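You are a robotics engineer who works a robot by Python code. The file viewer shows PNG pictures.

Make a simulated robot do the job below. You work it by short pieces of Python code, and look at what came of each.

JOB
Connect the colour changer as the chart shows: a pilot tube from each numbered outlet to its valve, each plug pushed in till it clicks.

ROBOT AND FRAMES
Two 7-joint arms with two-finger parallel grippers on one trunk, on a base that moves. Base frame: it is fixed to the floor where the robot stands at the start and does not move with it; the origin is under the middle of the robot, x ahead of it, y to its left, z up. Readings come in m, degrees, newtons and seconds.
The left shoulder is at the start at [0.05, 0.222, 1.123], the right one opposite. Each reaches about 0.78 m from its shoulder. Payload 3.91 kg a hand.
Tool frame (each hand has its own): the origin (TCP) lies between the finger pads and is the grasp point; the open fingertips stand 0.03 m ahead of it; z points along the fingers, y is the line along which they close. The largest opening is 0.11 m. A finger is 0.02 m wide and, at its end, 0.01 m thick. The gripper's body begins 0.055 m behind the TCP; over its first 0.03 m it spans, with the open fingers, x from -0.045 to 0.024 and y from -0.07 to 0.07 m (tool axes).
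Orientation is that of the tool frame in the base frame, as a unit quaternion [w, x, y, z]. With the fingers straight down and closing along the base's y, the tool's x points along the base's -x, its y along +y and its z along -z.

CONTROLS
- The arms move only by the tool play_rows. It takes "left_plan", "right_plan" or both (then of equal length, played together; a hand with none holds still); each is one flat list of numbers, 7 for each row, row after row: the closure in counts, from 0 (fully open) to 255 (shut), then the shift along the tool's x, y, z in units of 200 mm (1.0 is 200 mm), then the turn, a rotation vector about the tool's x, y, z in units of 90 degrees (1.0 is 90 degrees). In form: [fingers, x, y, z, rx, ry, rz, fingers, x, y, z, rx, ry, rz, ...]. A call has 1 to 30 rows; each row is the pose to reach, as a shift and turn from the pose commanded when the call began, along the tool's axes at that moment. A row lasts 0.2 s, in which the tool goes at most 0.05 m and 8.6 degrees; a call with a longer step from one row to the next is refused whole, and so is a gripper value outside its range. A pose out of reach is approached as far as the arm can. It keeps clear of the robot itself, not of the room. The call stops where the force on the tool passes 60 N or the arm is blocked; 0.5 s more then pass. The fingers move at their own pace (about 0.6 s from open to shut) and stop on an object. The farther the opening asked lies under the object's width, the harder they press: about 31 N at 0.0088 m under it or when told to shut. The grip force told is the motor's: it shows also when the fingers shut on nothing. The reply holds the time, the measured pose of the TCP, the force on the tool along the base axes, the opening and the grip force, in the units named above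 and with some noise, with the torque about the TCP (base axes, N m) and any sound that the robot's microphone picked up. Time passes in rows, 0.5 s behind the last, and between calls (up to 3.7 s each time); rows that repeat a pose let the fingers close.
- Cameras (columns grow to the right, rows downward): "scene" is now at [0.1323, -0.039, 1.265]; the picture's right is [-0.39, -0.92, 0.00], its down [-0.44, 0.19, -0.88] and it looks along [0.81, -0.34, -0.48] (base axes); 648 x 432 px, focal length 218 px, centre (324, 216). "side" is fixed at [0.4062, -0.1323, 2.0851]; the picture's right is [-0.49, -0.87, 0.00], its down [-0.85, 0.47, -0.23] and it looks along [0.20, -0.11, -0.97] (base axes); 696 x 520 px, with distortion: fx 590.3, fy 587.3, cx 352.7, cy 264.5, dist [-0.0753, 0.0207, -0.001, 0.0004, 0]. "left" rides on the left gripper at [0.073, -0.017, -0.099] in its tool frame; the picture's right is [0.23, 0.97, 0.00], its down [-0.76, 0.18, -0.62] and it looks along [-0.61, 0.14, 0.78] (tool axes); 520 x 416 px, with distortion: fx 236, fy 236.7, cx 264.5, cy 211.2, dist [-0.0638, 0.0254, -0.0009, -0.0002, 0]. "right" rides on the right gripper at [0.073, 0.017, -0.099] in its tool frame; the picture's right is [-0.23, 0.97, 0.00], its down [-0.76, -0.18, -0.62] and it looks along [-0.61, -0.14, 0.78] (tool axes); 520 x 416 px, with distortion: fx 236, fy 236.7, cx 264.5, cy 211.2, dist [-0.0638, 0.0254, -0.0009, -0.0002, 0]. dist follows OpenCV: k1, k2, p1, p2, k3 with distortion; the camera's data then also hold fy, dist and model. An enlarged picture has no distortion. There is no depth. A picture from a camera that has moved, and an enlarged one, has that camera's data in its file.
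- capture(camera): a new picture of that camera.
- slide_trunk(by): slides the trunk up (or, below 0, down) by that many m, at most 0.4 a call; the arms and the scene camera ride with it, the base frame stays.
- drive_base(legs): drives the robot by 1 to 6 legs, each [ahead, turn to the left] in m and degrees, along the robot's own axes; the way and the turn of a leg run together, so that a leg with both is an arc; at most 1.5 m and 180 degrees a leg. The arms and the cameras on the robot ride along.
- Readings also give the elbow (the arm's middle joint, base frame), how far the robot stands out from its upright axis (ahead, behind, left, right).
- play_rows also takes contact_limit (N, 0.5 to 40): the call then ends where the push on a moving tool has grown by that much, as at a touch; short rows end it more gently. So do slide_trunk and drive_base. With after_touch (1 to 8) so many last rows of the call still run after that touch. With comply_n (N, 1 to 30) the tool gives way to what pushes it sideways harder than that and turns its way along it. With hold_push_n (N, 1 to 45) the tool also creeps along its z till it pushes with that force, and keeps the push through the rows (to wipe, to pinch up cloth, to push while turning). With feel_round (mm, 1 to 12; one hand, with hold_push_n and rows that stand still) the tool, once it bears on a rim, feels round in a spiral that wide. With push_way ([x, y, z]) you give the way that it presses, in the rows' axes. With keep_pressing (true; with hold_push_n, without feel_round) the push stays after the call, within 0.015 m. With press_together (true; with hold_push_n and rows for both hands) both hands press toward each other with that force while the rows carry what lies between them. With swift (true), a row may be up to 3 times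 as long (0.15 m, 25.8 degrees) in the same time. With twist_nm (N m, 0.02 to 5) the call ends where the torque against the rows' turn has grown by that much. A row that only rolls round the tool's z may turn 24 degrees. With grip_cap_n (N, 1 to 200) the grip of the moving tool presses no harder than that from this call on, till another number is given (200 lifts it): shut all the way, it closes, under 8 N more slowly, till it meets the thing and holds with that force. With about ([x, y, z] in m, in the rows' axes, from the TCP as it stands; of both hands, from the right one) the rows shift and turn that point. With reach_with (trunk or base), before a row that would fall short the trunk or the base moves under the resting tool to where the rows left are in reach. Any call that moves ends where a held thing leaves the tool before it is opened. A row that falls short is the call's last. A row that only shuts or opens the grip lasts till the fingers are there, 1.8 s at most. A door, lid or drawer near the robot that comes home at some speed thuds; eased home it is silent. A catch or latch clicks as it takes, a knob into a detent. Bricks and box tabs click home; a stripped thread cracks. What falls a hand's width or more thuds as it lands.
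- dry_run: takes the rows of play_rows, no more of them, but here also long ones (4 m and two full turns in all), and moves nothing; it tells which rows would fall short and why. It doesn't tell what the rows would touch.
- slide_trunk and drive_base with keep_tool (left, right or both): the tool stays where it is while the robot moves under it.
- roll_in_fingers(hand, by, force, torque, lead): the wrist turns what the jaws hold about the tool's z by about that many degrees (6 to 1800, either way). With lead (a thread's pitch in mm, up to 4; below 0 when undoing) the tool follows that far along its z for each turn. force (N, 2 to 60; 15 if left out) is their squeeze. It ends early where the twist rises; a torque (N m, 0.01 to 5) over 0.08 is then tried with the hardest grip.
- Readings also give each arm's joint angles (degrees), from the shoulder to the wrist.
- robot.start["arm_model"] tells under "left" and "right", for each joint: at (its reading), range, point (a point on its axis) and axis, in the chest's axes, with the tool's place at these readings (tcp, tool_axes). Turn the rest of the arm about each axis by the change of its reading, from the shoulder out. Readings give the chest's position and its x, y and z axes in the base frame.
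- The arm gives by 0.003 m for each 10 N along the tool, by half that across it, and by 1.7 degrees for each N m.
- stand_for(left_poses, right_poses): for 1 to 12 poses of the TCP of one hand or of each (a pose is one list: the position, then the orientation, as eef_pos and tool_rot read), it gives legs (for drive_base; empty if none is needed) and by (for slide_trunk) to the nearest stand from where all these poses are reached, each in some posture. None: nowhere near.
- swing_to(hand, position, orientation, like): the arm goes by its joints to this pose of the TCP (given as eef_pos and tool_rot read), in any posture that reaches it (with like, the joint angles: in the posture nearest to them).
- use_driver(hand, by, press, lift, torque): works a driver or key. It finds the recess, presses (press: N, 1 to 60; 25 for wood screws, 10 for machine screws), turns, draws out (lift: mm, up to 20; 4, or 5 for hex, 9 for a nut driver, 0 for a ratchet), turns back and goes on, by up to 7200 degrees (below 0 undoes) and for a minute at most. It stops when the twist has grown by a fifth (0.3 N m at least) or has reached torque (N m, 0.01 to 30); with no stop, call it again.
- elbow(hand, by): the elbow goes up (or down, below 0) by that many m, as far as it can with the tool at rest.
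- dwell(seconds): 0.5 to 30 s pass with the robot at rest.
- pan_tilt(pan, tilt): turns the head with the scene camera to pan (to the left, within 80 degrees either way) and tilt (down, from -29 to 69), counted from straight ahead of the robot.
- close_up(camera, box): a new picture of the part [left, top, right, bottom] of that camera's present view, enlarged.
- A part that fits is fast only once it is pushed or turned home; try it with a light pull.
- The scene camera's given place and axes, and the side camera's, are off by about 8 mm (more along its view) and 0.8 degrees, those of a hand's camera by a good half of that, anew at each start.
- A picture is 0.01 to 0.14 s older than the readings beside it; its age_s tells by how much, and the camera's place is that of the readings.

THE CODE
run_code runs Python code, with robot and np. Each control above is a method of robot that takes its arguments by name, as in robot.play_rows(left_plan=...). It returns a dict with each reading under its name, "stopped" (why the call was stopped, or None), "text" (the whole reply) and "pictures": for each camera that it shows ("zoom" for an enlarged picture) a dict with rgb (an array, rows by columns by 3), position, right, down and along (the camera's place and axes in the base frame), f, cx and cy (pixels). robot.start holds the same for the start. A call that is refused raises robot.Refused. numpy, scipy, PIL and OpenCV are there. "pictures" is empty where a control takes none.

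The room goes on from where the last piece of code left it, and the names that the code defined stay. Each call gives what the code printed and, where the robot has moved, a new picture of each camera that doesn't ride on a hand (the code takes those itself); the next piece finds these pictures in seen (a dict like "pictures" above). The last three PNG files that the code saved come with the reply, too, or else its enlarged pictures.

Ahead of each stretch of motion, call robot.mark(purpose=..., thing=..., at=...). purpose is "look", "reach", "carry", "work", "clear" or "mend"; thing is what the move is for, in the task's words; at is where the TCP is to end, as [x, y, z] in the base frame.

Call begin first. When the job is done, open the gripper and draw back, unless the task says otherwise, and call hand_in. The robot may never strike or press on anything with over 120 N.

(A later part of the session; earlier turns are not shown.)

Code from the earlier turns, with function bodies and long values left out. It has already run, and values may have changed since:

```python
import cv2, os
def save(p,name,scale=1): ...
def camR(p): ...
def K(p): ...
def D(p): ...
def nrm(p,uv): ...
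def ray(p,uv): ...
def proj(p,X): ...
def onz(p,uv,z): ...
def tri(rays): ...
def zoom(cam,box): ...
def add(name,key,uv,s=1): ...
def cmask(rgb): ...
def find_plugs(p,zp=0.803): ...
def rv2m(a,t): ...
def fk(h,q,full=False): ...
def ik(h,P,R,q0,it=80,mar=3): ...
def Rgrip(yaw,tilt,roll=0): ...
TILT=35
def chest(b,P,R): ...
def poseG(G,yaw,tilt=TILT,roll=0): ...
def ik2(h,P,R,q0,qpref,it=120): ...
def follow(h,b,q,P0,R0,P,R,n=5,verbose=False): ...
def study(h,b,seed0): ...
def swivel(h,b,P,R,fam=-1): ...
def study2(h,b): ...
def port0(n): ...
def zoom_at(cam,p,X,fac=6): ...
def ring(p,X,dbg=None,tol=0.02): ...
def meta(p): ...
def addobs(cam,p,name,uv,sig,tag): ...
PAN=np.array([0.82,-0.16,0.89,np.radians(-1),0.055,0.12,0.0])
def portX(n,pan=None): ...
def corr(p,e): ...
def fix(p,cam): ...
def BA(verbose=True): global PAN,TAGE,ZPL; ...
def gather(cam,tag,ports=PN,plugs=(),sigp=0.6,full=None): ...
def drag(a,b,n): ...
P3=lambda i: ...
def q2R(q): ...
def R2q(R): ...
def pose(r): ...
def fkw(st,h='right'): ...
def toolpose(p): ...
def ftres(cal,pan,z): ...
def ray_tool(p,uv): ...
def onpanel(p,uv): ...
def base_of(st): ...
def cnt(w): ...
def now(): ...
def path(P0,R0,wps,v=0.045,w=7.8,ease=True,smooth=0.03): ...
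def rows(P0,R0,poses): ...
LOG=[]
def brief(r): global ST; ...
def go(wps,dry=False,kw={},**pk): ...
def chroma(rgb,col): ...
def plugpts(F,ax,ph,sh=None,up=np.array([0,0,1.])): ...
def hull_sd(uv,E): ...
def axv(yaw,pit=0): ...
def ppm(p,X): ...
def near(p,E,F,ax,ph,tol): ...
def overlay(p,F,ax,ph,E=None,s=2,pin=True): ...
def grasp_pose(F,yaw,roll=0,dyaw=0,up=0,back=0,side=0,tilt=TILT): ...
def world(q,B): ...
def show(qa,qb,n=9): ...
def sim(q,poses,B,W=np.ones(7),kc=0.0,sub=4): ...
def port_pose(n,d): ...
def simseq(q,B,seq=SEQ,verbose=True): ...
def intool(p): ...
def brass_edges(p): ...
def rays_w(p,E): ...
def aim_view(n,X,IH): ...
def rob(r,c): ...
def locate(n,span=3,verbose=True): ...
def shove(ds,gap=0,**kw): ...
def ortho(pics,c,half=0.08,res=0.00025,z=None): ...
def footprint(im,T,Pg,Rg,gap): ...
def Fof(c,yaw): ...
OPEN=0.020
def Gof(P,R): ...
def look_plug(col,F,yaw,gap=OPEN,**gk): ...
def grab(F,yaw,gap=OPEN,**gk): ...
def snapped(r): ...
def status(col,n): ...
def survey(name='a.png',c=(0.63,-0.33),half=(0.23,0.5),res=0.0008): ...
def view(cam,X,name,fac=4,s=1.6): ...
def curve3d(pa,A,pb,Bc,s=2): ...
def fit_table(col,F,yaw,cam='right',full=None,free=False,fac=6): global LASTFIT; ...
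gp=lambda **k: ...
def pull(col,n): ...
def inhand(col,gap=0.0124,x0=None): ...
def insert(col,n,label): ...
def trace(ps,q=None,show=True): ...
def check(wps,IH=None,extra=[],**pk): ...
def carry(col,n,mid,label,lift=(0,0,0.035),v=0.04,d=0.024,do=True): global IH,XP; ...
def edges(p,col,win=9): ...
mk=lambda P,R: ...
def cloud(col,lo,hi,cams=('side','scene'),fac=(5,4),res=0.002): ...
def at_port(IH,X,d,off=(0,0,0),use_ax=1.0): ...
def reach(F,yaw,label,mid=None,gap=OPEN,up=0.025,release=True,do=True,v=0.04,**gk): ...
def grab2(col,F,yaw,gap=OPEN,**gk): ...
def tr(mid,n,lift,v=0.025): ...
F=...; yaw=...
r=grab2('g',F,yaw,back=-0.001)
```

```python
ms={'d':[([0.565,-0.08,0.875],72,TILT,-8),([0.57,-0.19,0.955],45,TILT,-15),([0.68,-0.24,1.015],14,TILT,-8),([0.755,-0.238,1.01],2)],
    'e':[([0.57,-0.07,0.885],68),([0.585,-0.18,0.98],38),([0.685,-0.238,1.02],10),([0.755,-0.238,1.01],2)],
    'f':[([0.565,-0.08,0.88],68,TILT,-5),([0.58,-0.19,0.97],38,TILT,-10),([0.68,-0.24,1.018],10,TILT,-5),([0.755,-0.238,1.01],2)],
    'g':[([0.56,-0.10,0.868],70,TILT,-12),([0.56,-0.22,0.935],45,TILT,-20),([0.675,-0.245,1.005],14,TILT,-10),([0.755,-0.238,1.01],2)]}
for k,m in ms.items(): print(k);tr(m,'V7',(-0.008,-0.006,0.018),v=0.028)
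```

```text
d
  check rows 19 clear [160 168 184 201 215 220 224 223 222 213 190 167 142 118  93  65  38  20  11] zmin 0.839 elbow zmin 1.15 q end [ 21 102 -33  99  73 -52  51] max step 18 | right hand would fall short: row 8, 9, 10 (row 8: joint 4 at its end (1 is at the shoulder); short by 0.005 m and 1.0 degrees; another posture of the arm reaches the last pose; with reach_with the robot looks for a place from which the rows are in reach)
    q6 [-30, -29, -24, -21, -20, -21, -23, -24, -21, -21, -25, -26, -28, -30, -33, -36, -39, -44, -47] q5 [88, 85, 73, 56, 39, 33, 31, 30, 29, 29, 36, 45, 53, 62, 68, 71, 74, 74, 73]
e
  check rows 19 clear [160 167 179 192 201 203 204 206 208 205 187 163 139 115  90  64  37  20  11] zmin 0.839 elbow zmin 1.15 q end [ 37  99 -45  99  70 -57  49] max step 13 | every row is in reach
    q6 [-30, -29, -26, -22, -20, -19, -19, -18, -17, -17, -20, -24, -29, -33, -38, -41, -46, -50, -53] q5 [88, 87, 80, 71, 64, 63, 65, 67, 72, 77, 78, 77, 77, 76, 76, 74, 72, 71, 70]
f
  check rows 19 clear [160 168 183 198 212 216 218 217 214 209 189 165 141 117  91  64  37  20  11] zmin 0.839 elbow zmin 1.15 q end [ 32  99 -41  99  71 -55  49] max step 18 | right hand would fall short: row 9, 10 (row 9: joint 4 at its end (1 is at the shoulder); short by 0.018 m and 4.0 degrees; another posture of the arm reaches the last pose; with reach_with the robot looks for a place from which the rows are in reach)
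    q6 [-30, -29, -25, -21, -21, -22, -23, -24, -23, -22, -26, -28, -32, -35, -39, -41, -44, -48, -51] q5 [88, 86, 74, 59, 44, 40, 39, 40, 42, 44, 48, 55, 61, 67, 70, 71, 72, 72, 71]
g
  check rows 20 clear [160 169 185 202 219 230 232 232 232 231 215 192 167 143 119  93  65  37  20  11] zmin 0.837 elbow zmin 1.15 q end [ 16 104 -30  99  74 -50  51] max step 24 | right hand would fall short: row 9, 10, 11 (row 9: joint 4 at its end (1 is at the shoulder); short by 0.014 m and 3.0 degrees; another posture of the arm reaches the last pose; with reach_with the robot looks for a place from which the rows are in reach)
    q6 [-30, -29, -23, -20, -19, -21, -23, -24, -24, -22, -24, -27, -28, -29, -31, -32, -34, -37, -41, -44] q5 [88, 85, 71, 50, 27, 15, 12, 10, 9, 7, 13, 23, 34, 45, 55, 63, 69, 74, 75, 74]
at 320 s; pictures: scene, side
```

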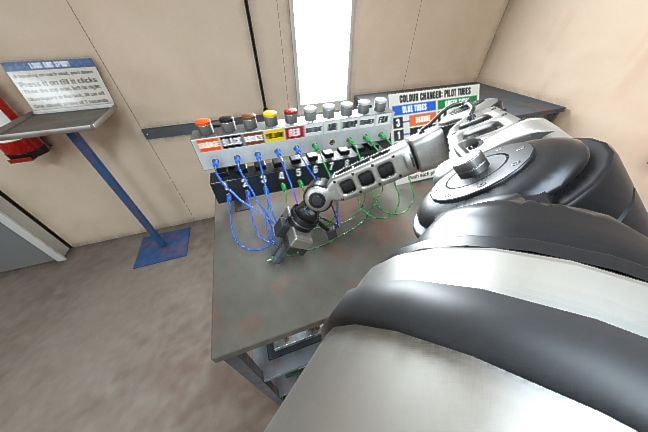

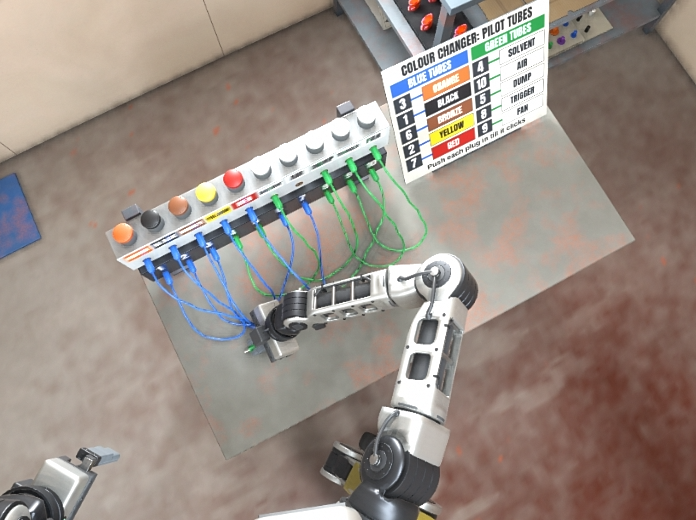

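```python
mid=[([0.565,-0.075,0.88],68),([0.585,-0.185,0.975],38),([0.685,-0.24,1.018],10),([0.755,-0.238,1.01],2)]
ok=carry('g','V7',mid,'green tube from outlet 10 to the AIR valve',lift=(-0.008,-0.006,0.018),v=0.022);print(ok)
```

```text
in hand: fwd/side/up mm [-0.48 -0.31 -0.4 ] yaw/pitch/roll [1.1 1.8 0.3] score 235 rms 1.13
  check rows 23 clear [159 165 175 186 198 206 207 207 207 208 209 207 195 177 156 137 118  98  76  54  32  18  11] zmin 0.836 elbow zmin 1.15 q end [ 35  99 -43  99  70 -56  49] max step 11 | every row is in reach
t 324.8 stop None F [-0.1, 0.1, 0.1] gap 0.0114 grip 31.0 q [ 45 104 -55 107  69 -55  54] chest z 1.1964 ["right joints allow a turn about the tool's z of: [120.0, -230.0]"]
   rows 23 err mm [-1.8 -0.4  0.3] deg [ 0.25 -0.21 -0.35]
  in hand: fwd/side/up mm [-1.12 -0.2  -0.02] yaw/pitch/roll [1.2 1.3 0.7] score 242 rms 1.01
  port V7 offset mm [ 1.37 -1.3  -0.43] pts [('V4', 344, 0.19), ('V5', 270, 0.08), ('V6', 252, 0.08), ('V7', 95, 0.06), ('V8', 197, 0.08), ('V9', 188, 0.09), ('V10', 178, 0.13)]
  tip to port: along -16.22 lat 0.18 up 2.10 mm; axis yaw -0.0 pitch 1.0
True
at 325 s; pictures: scene, side, c.png, a.png, b.png
```

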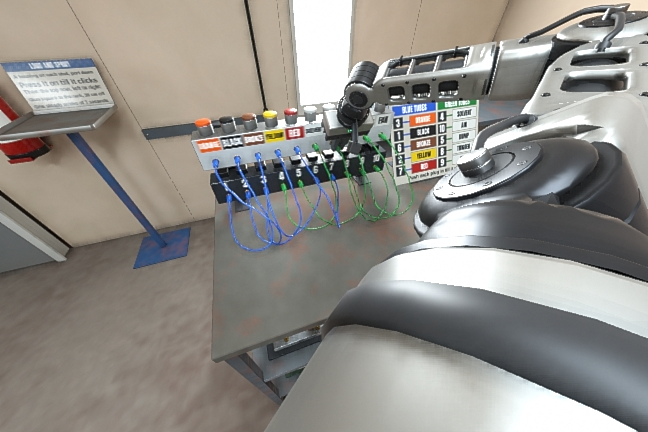

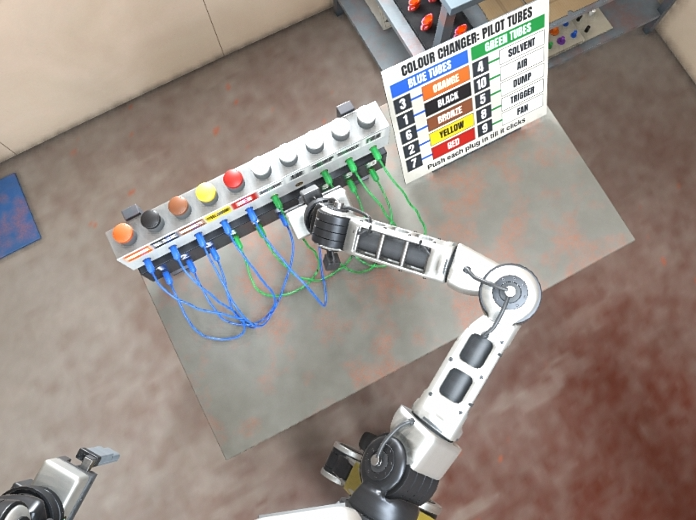

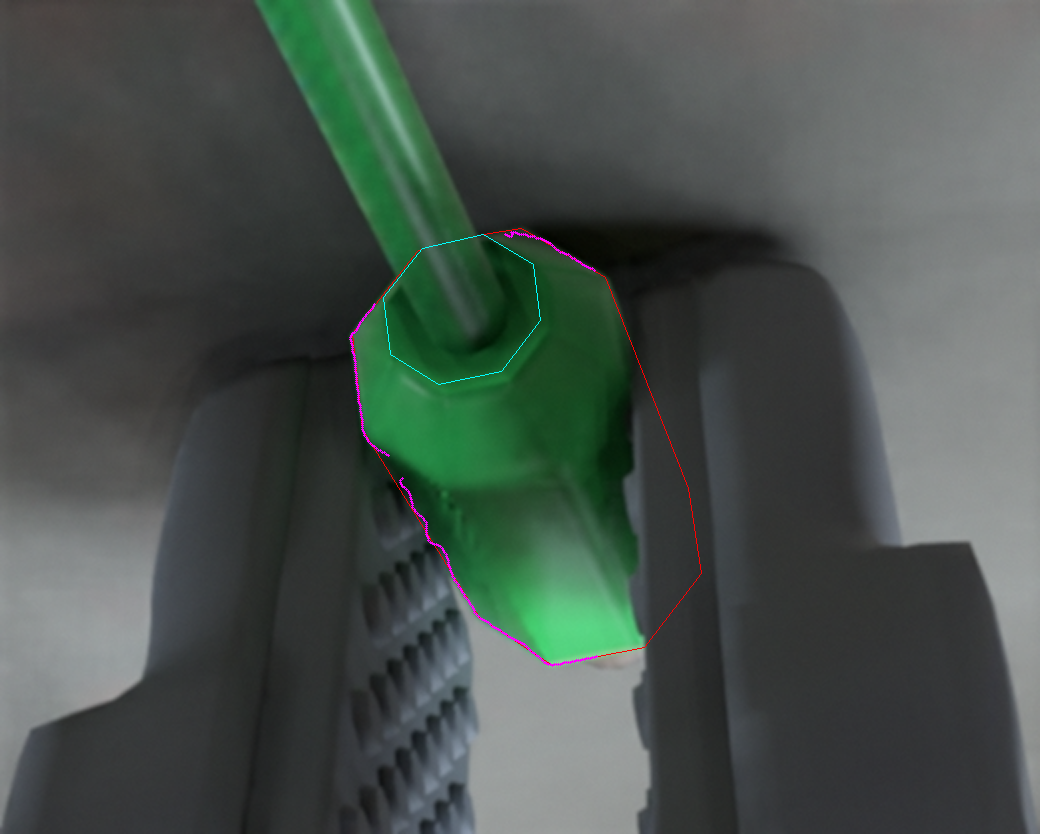

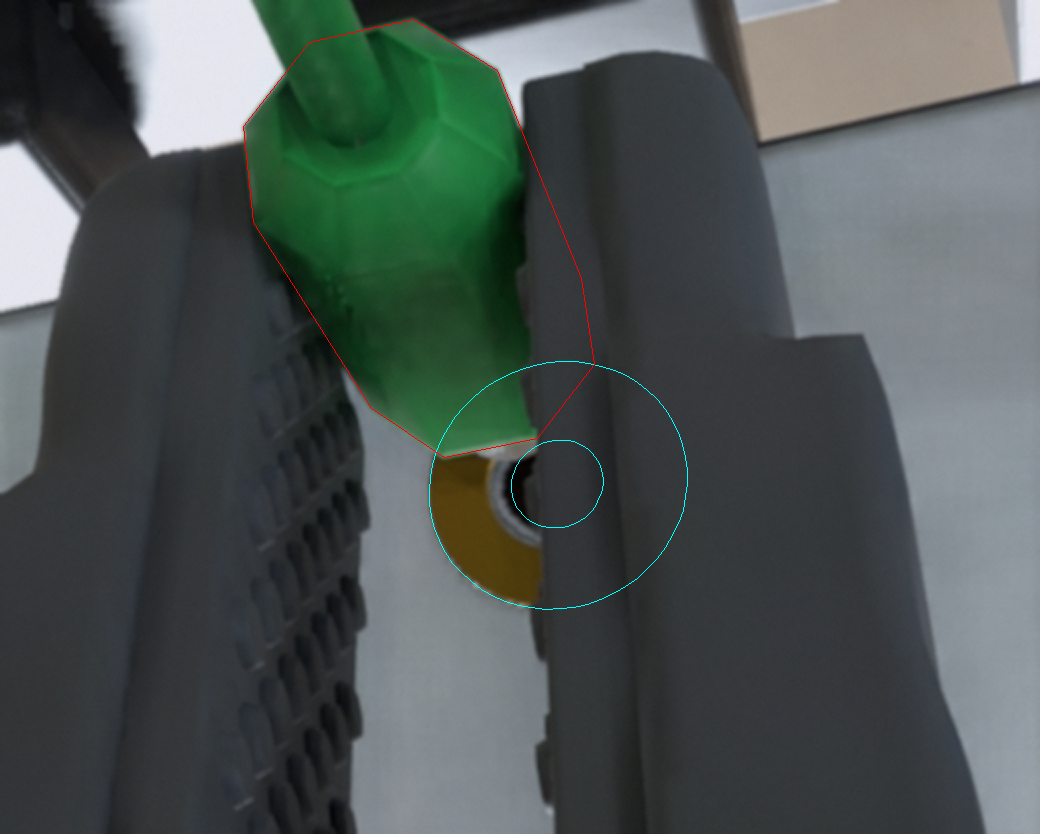

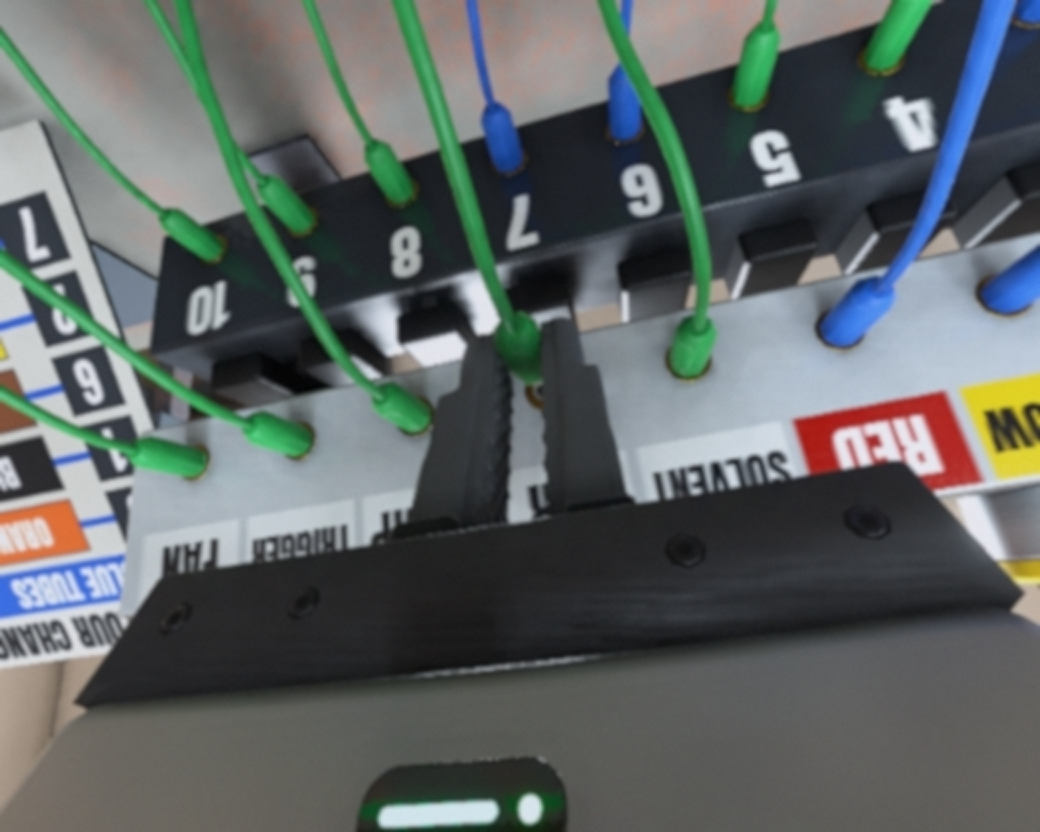

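```python
r=insert('g','V7','green plug into the AIR valve')
if snapped(r): r=pull('g','V7')
print([ (l['t'],l['text'].split('heard:')[1].split('\n')[0]) for l in LOG if 'heard:' in l['text']])
```

```text
t 327.2 stop None F [-15.3, -1.7, 0.3] gap 0.0114 grip 31.0 q [ 45  97 -50  98  71 -60  47] chest z 1.1989 ["right joints allow a turn about the tool's z of: [120.0, -220.0]", 'heard: snap']
  in hand: fwd/side/up mm [-1.03 -0.27 -0.07] yaw/pitch/roll [1.  1.4 0.3] score 239 rms 1.45
  tip to port: along 11.72 lat 0.25 up 0.23 mm; axis yaw -0.3 pitch -0.9
t 328.1 stop None F [6.0, -1.4, -0.4] gap 0.0114 grip 30.6 q [ 45  99 -51 100  70 -58  49] chest z 1.1981 ['right_mean force: [5.13, -2.2, -0.32]', "right joints allow a turn about the tool's z of: [120.0, -220.0]"]
  in hand: fwd/side/up mm [-0.92 -0.28 -0.13] yaw/pitch/roll [1.  1.8 0.4] score 250 rms 1.43
  tip to port: along 11.66 lat 0.25 up 0.50 mm; axis yaw -0.3 pitch 0.7
[(28.2, ' snap'), (42.5, ' snap'), (59.8, ' snap'), (74.1, ' snap'), (88.2, ' snap'), (102.6, ' snap'), (116.3, ' snap'), (128.7, ' snap'), (142.5, ' snap'), (156.4, ' snap'), (178.7, ' snap'), (193.6, ' snap'), (204.5, ' thud'), (213.3, ' snap'), (233.8, ' snap'), (246.9, ' snap'), (262.9, ' snap'), (278.4, ' snap'), (295.2, ' snap'), (311.8, ' snap'), (327.2, ' snap')]
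at 328 s; pictures: scene, side, a.png
```

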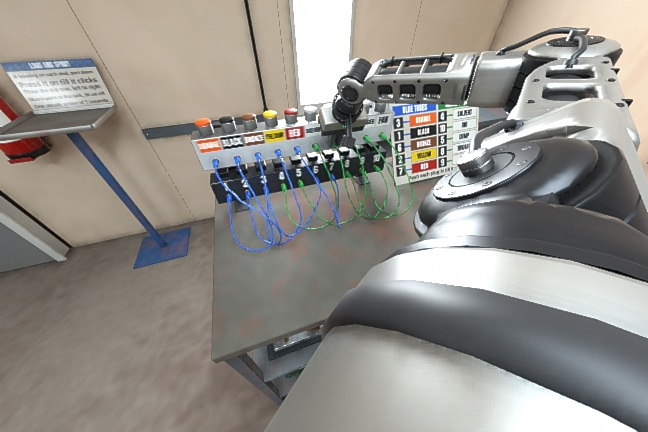

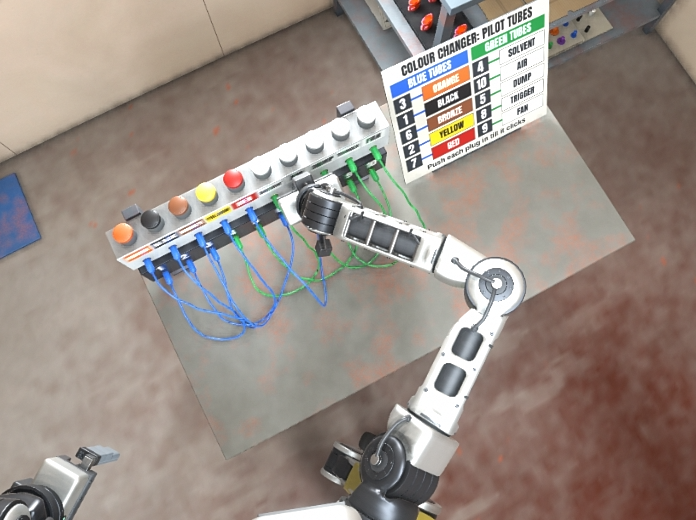

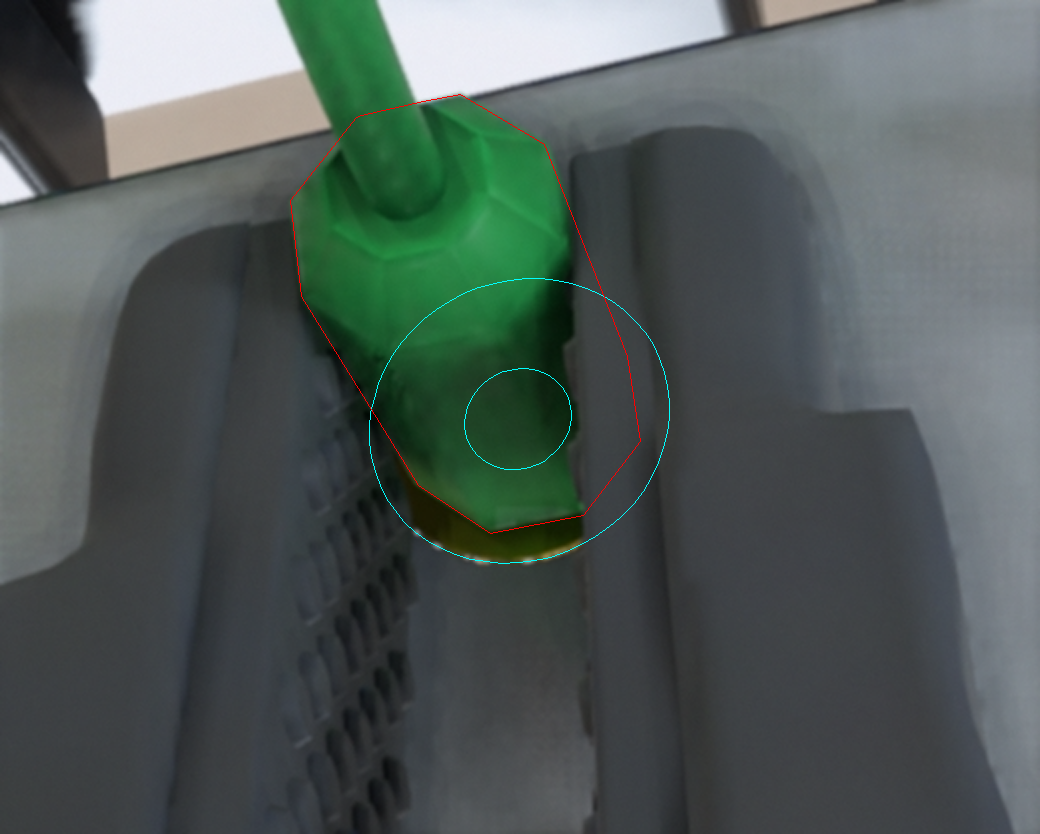

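```python
P,R,_=now();NAX=axv(PAN[3])
mk=lambda P,R:[(P-NAX*0.028+[0,0,0.032],R,OPEN),(*poseG([0.70,-0.31,1.06],-15),0.05),(*poseG([0.60,-0.52,1.03],-50),0.11)]
wps=mk(P,R)
if check(wps,v=0.04,w=7.8):
    robot.mark(purpose='clear',thing='last plug, in the AIR valve',at=[float(x) for x in wps[-1][0]])
    brief(robot.play_rows(right_plan=rows(P,R,[(P,R,OPEN)])))
    r=go(wps,v=0.04,w=7.8)
    view('side',[0.76,0.0,0.93],'a.png',3.2,s=1.8);view('side',[0.76,-0.29,0.93],'b.png',3.2,s=1.8);view('scene',[0.76,-0.16,0.94],'c.png',2.6,s=2.2)
```

```text
check rows 12 clear [  8  25  49  73  95 110 124 138 153 167 176 179] zmin 1.025 elbow zmin 1.23 q end [ 55 140 -84 109  74 -48  71] max step 7 | every row is in reach
t 329.6 stop None F [-0.7, -1.2, 0.6] gap 0.0203 grip 0.1 q [ 44  98 -51 100  70 -58  49] chest z 1.198 ['right_mean force: [-0.34, 0.16, 0.33]', "right joints allow a turn about the tool's z of: [120.0, -220.0]"]
t 332.4 stop None F [-0.1, -0.1, -0.3] gap 0.1101 grip 0.0 q [ 55 141 -84 109  75 -47  69] chest z 1.1982 ["right joints allow a turn about the tool's z of: [110.0, -250.0]"]
   rows 12 err mm [-3.4 -0.5  3.3] deg [ 0.06 -0.02  0.51]
at 332 s; pictures: scene, side, a.png, b.png, c.png
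```

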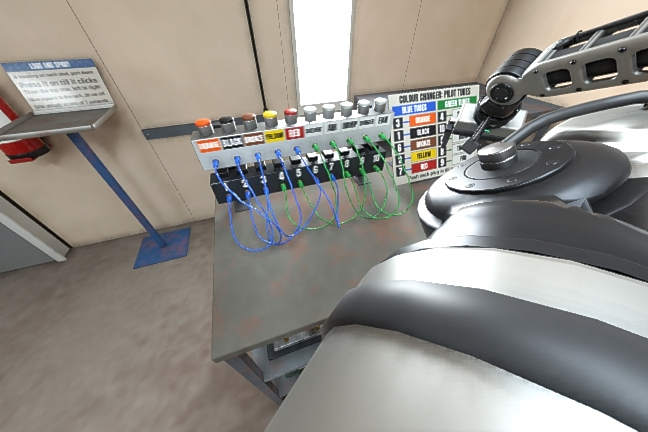

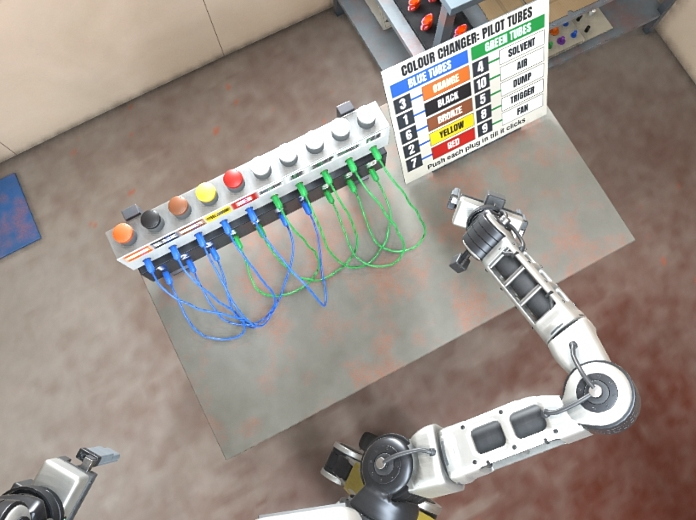

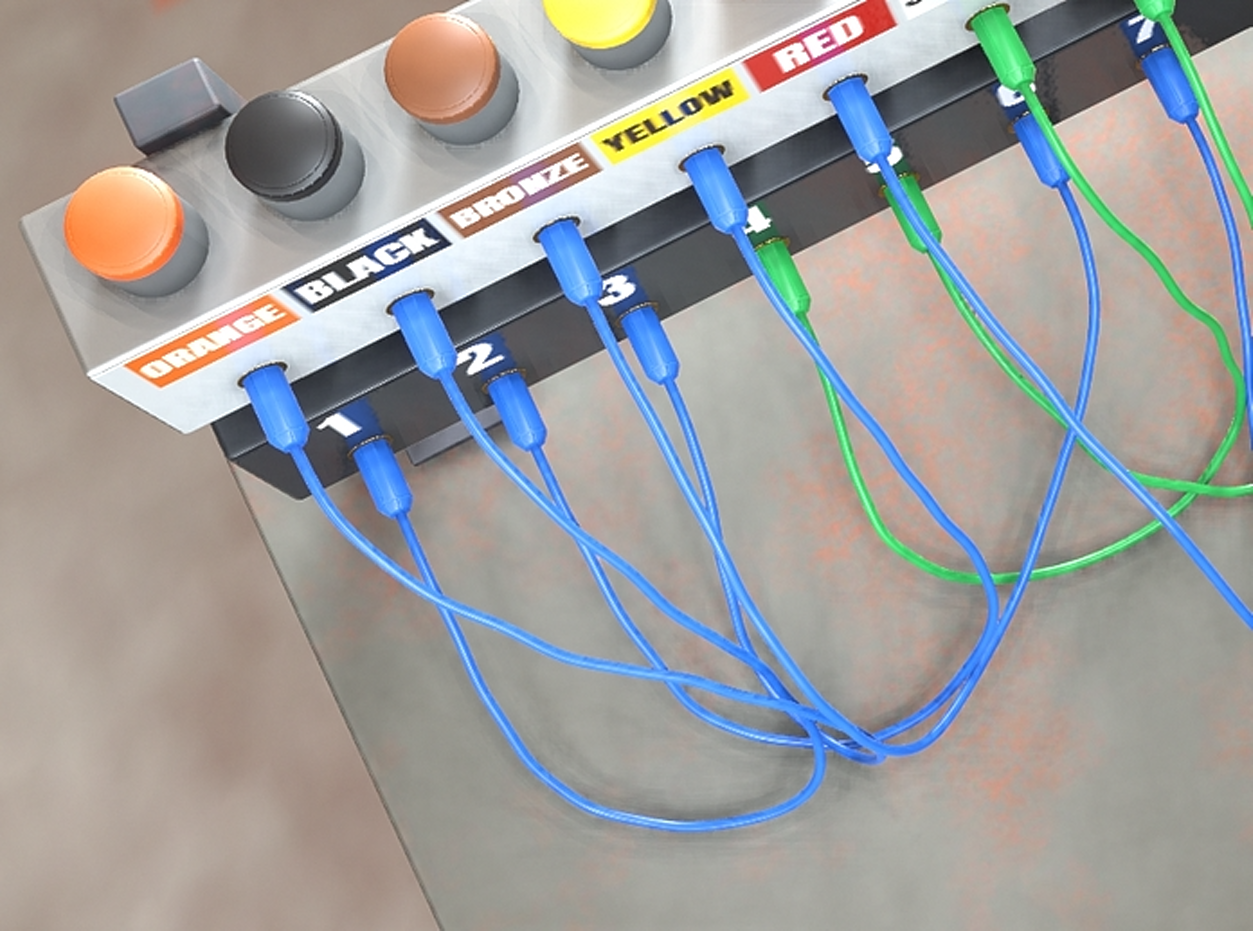

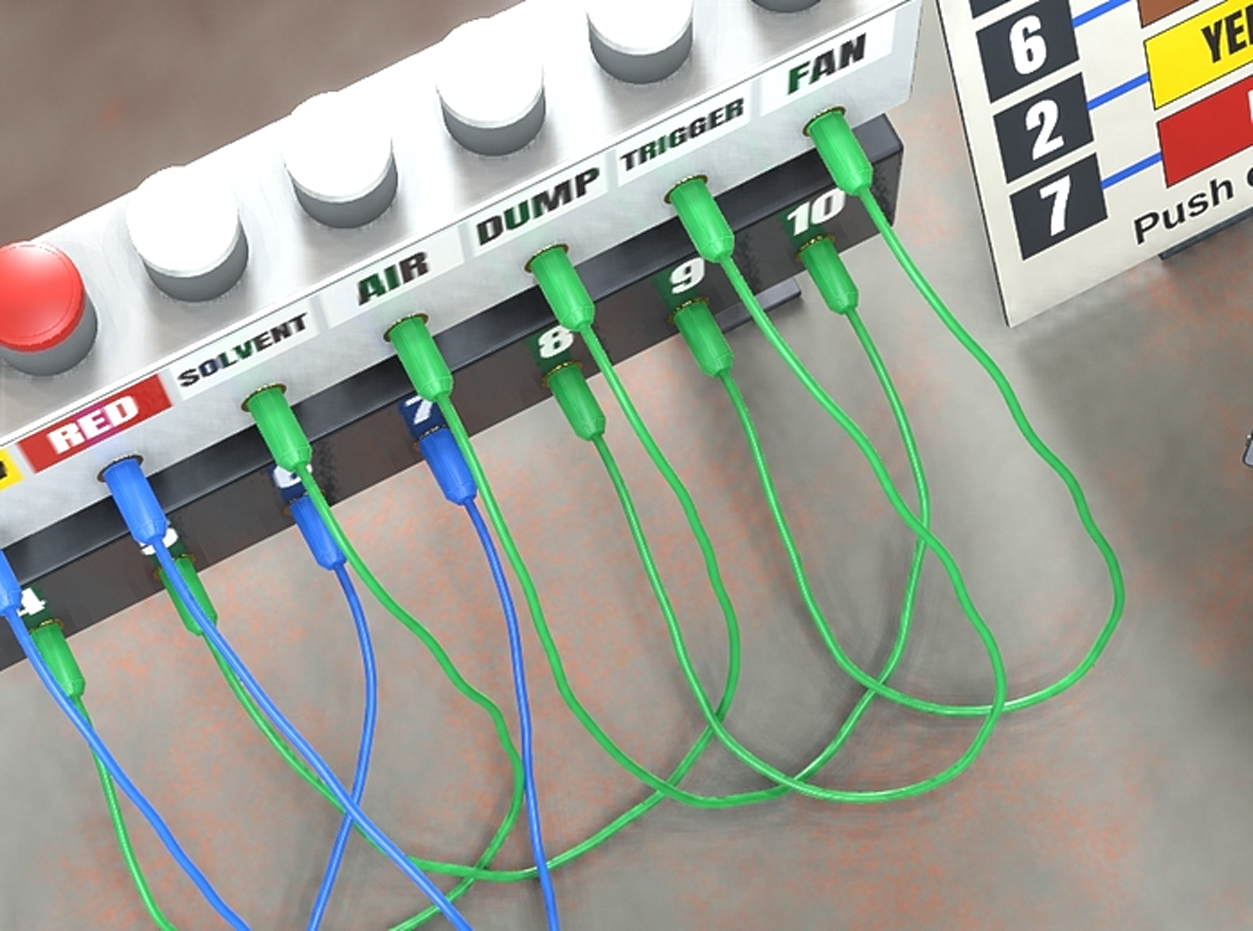

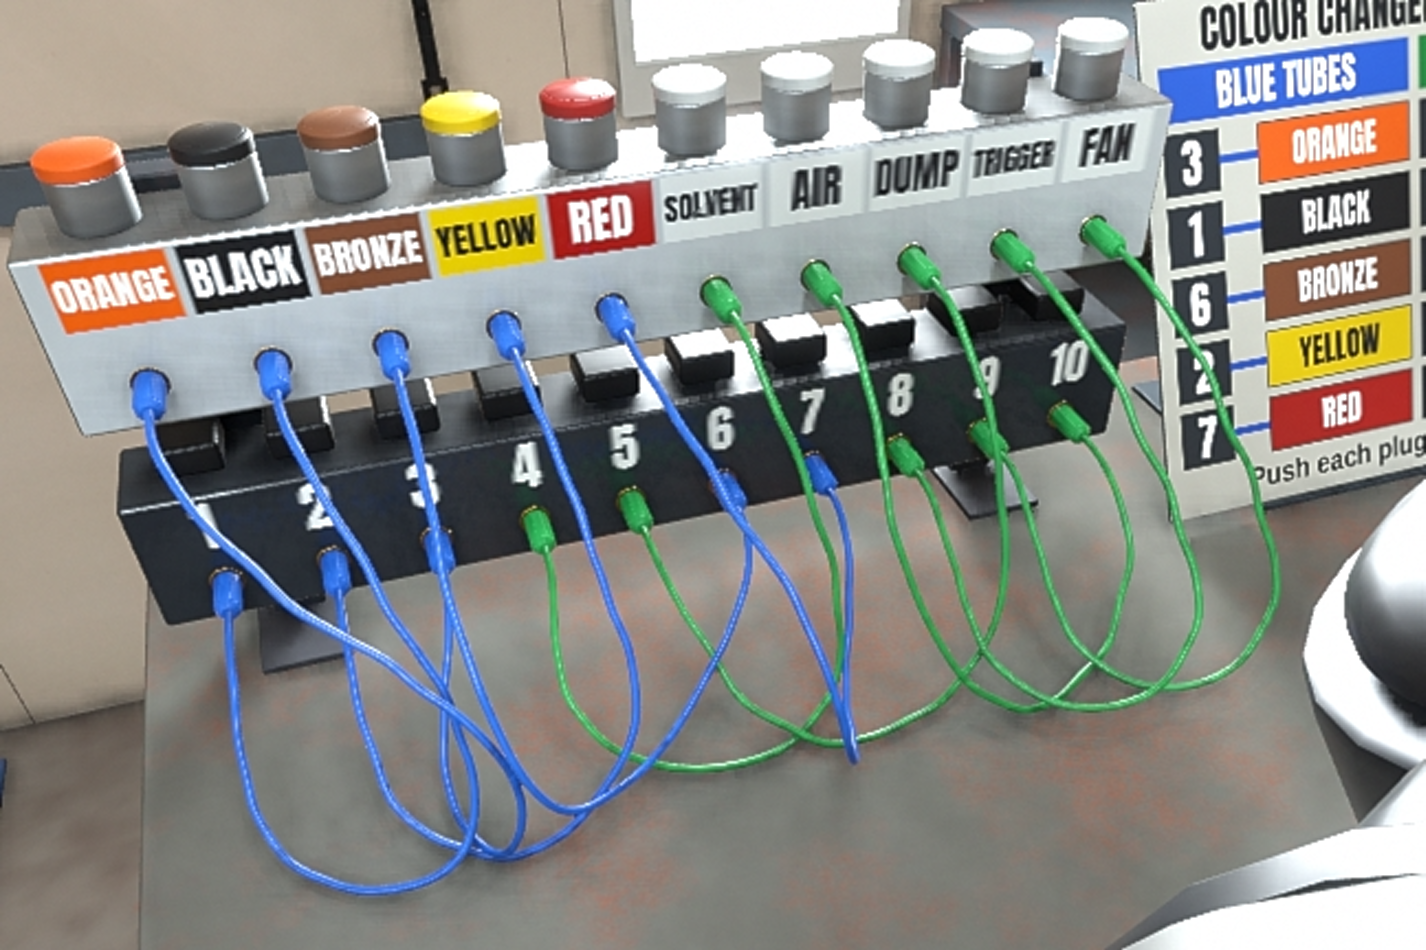

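```python
sd=fix(robot.capture(camera='side')['pictures']['side'],'side');NAX=axv(PAN[3]);tiles={}
for i in range(1,11):
    p=fix(zoom_at('side',sd,(portX('V%d'%i)+portX('O%d'%i))/2-NAX*0.012,6),'side')
    for row in 'VO':
        X=portX(row+str(i));LAT=np.array([-NAX[1],NAX[0],0]);a,b=np.meshgrid(np.linspace(0.012,-0.04,312),np.linspace(0.018,-0.018,216),indexing='ij')
        u=proj(p,X+np.outer(a.ravel(),NAX)+np.outer(b.ravel(),LAT)).reshape(312,216,2).astype(np.float32)
        t=cv2.remap(p['rgb'],u[...,0],u[...,1],cv2.INTER_CUBIC);cv2.putText(t,row+str(i),(4,20),0,0.6,(255,0,255),2);tiles[row,i]=t
for nm,row in(('a.png','V'),('b.png','O')): save(np.vstack([np.hstack([tiles[row,i] for i in rg]) for rg in(range(1,6),range(6,11))]),nm)
view('side',[0.84,-0.62,0.96],'c.png',3,s=1.5);
```

```text
at 332 s; pictures: a.png, b.png, c.png
```

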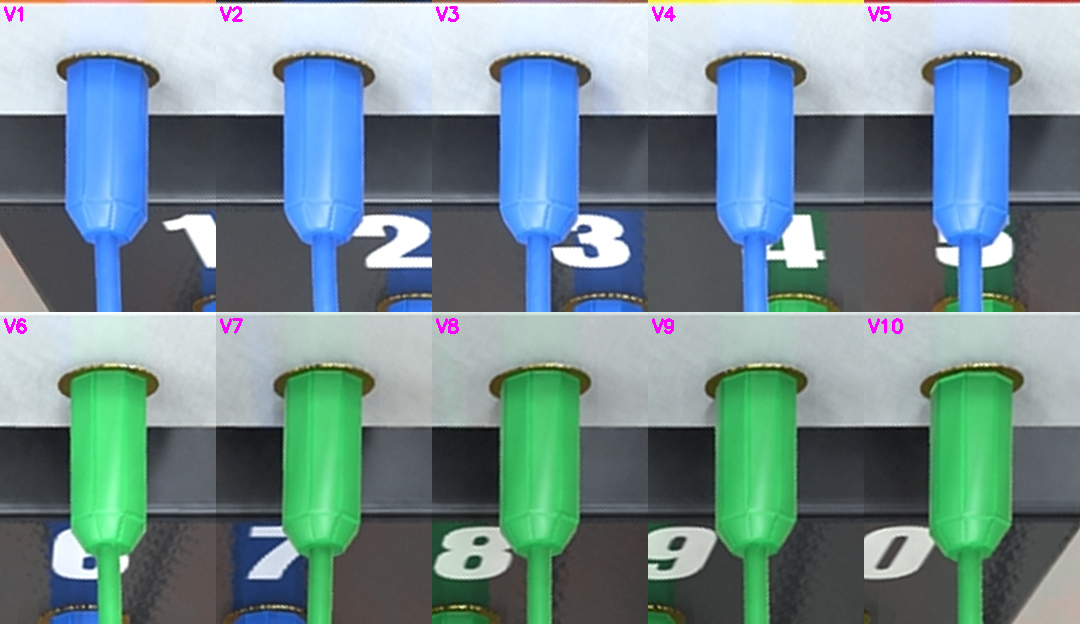

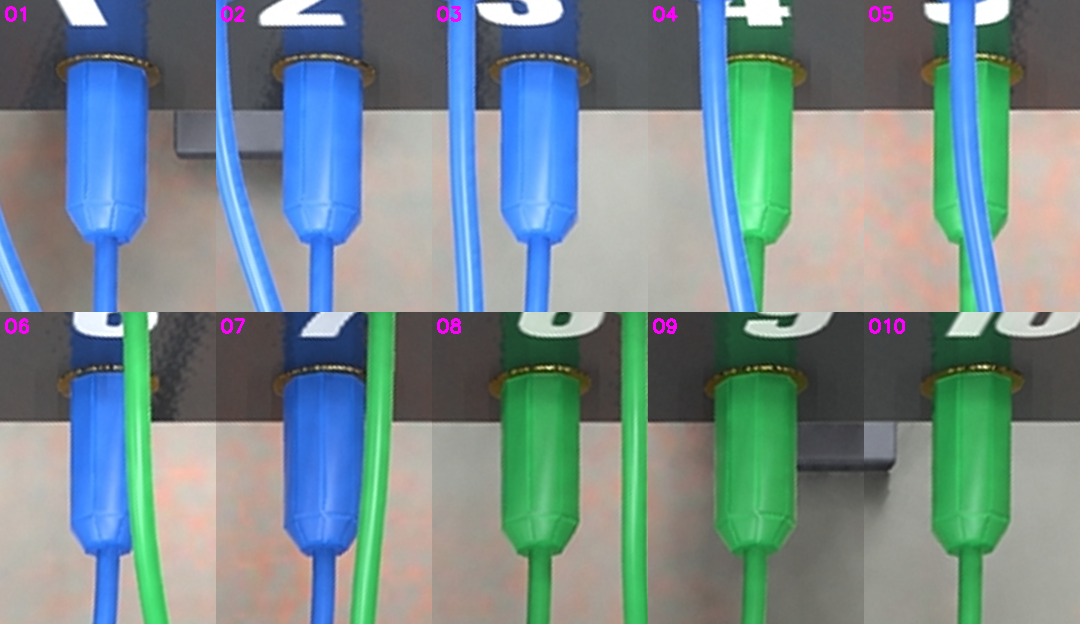

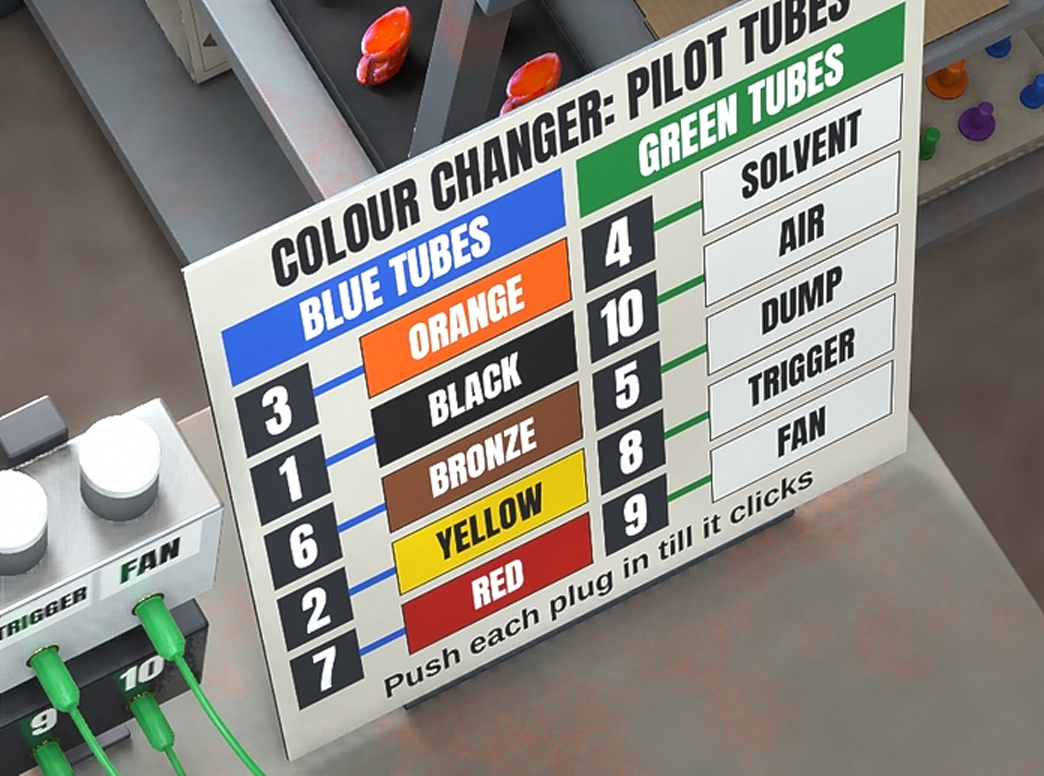

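Request:
hand_in()

```text
Handed in.
```

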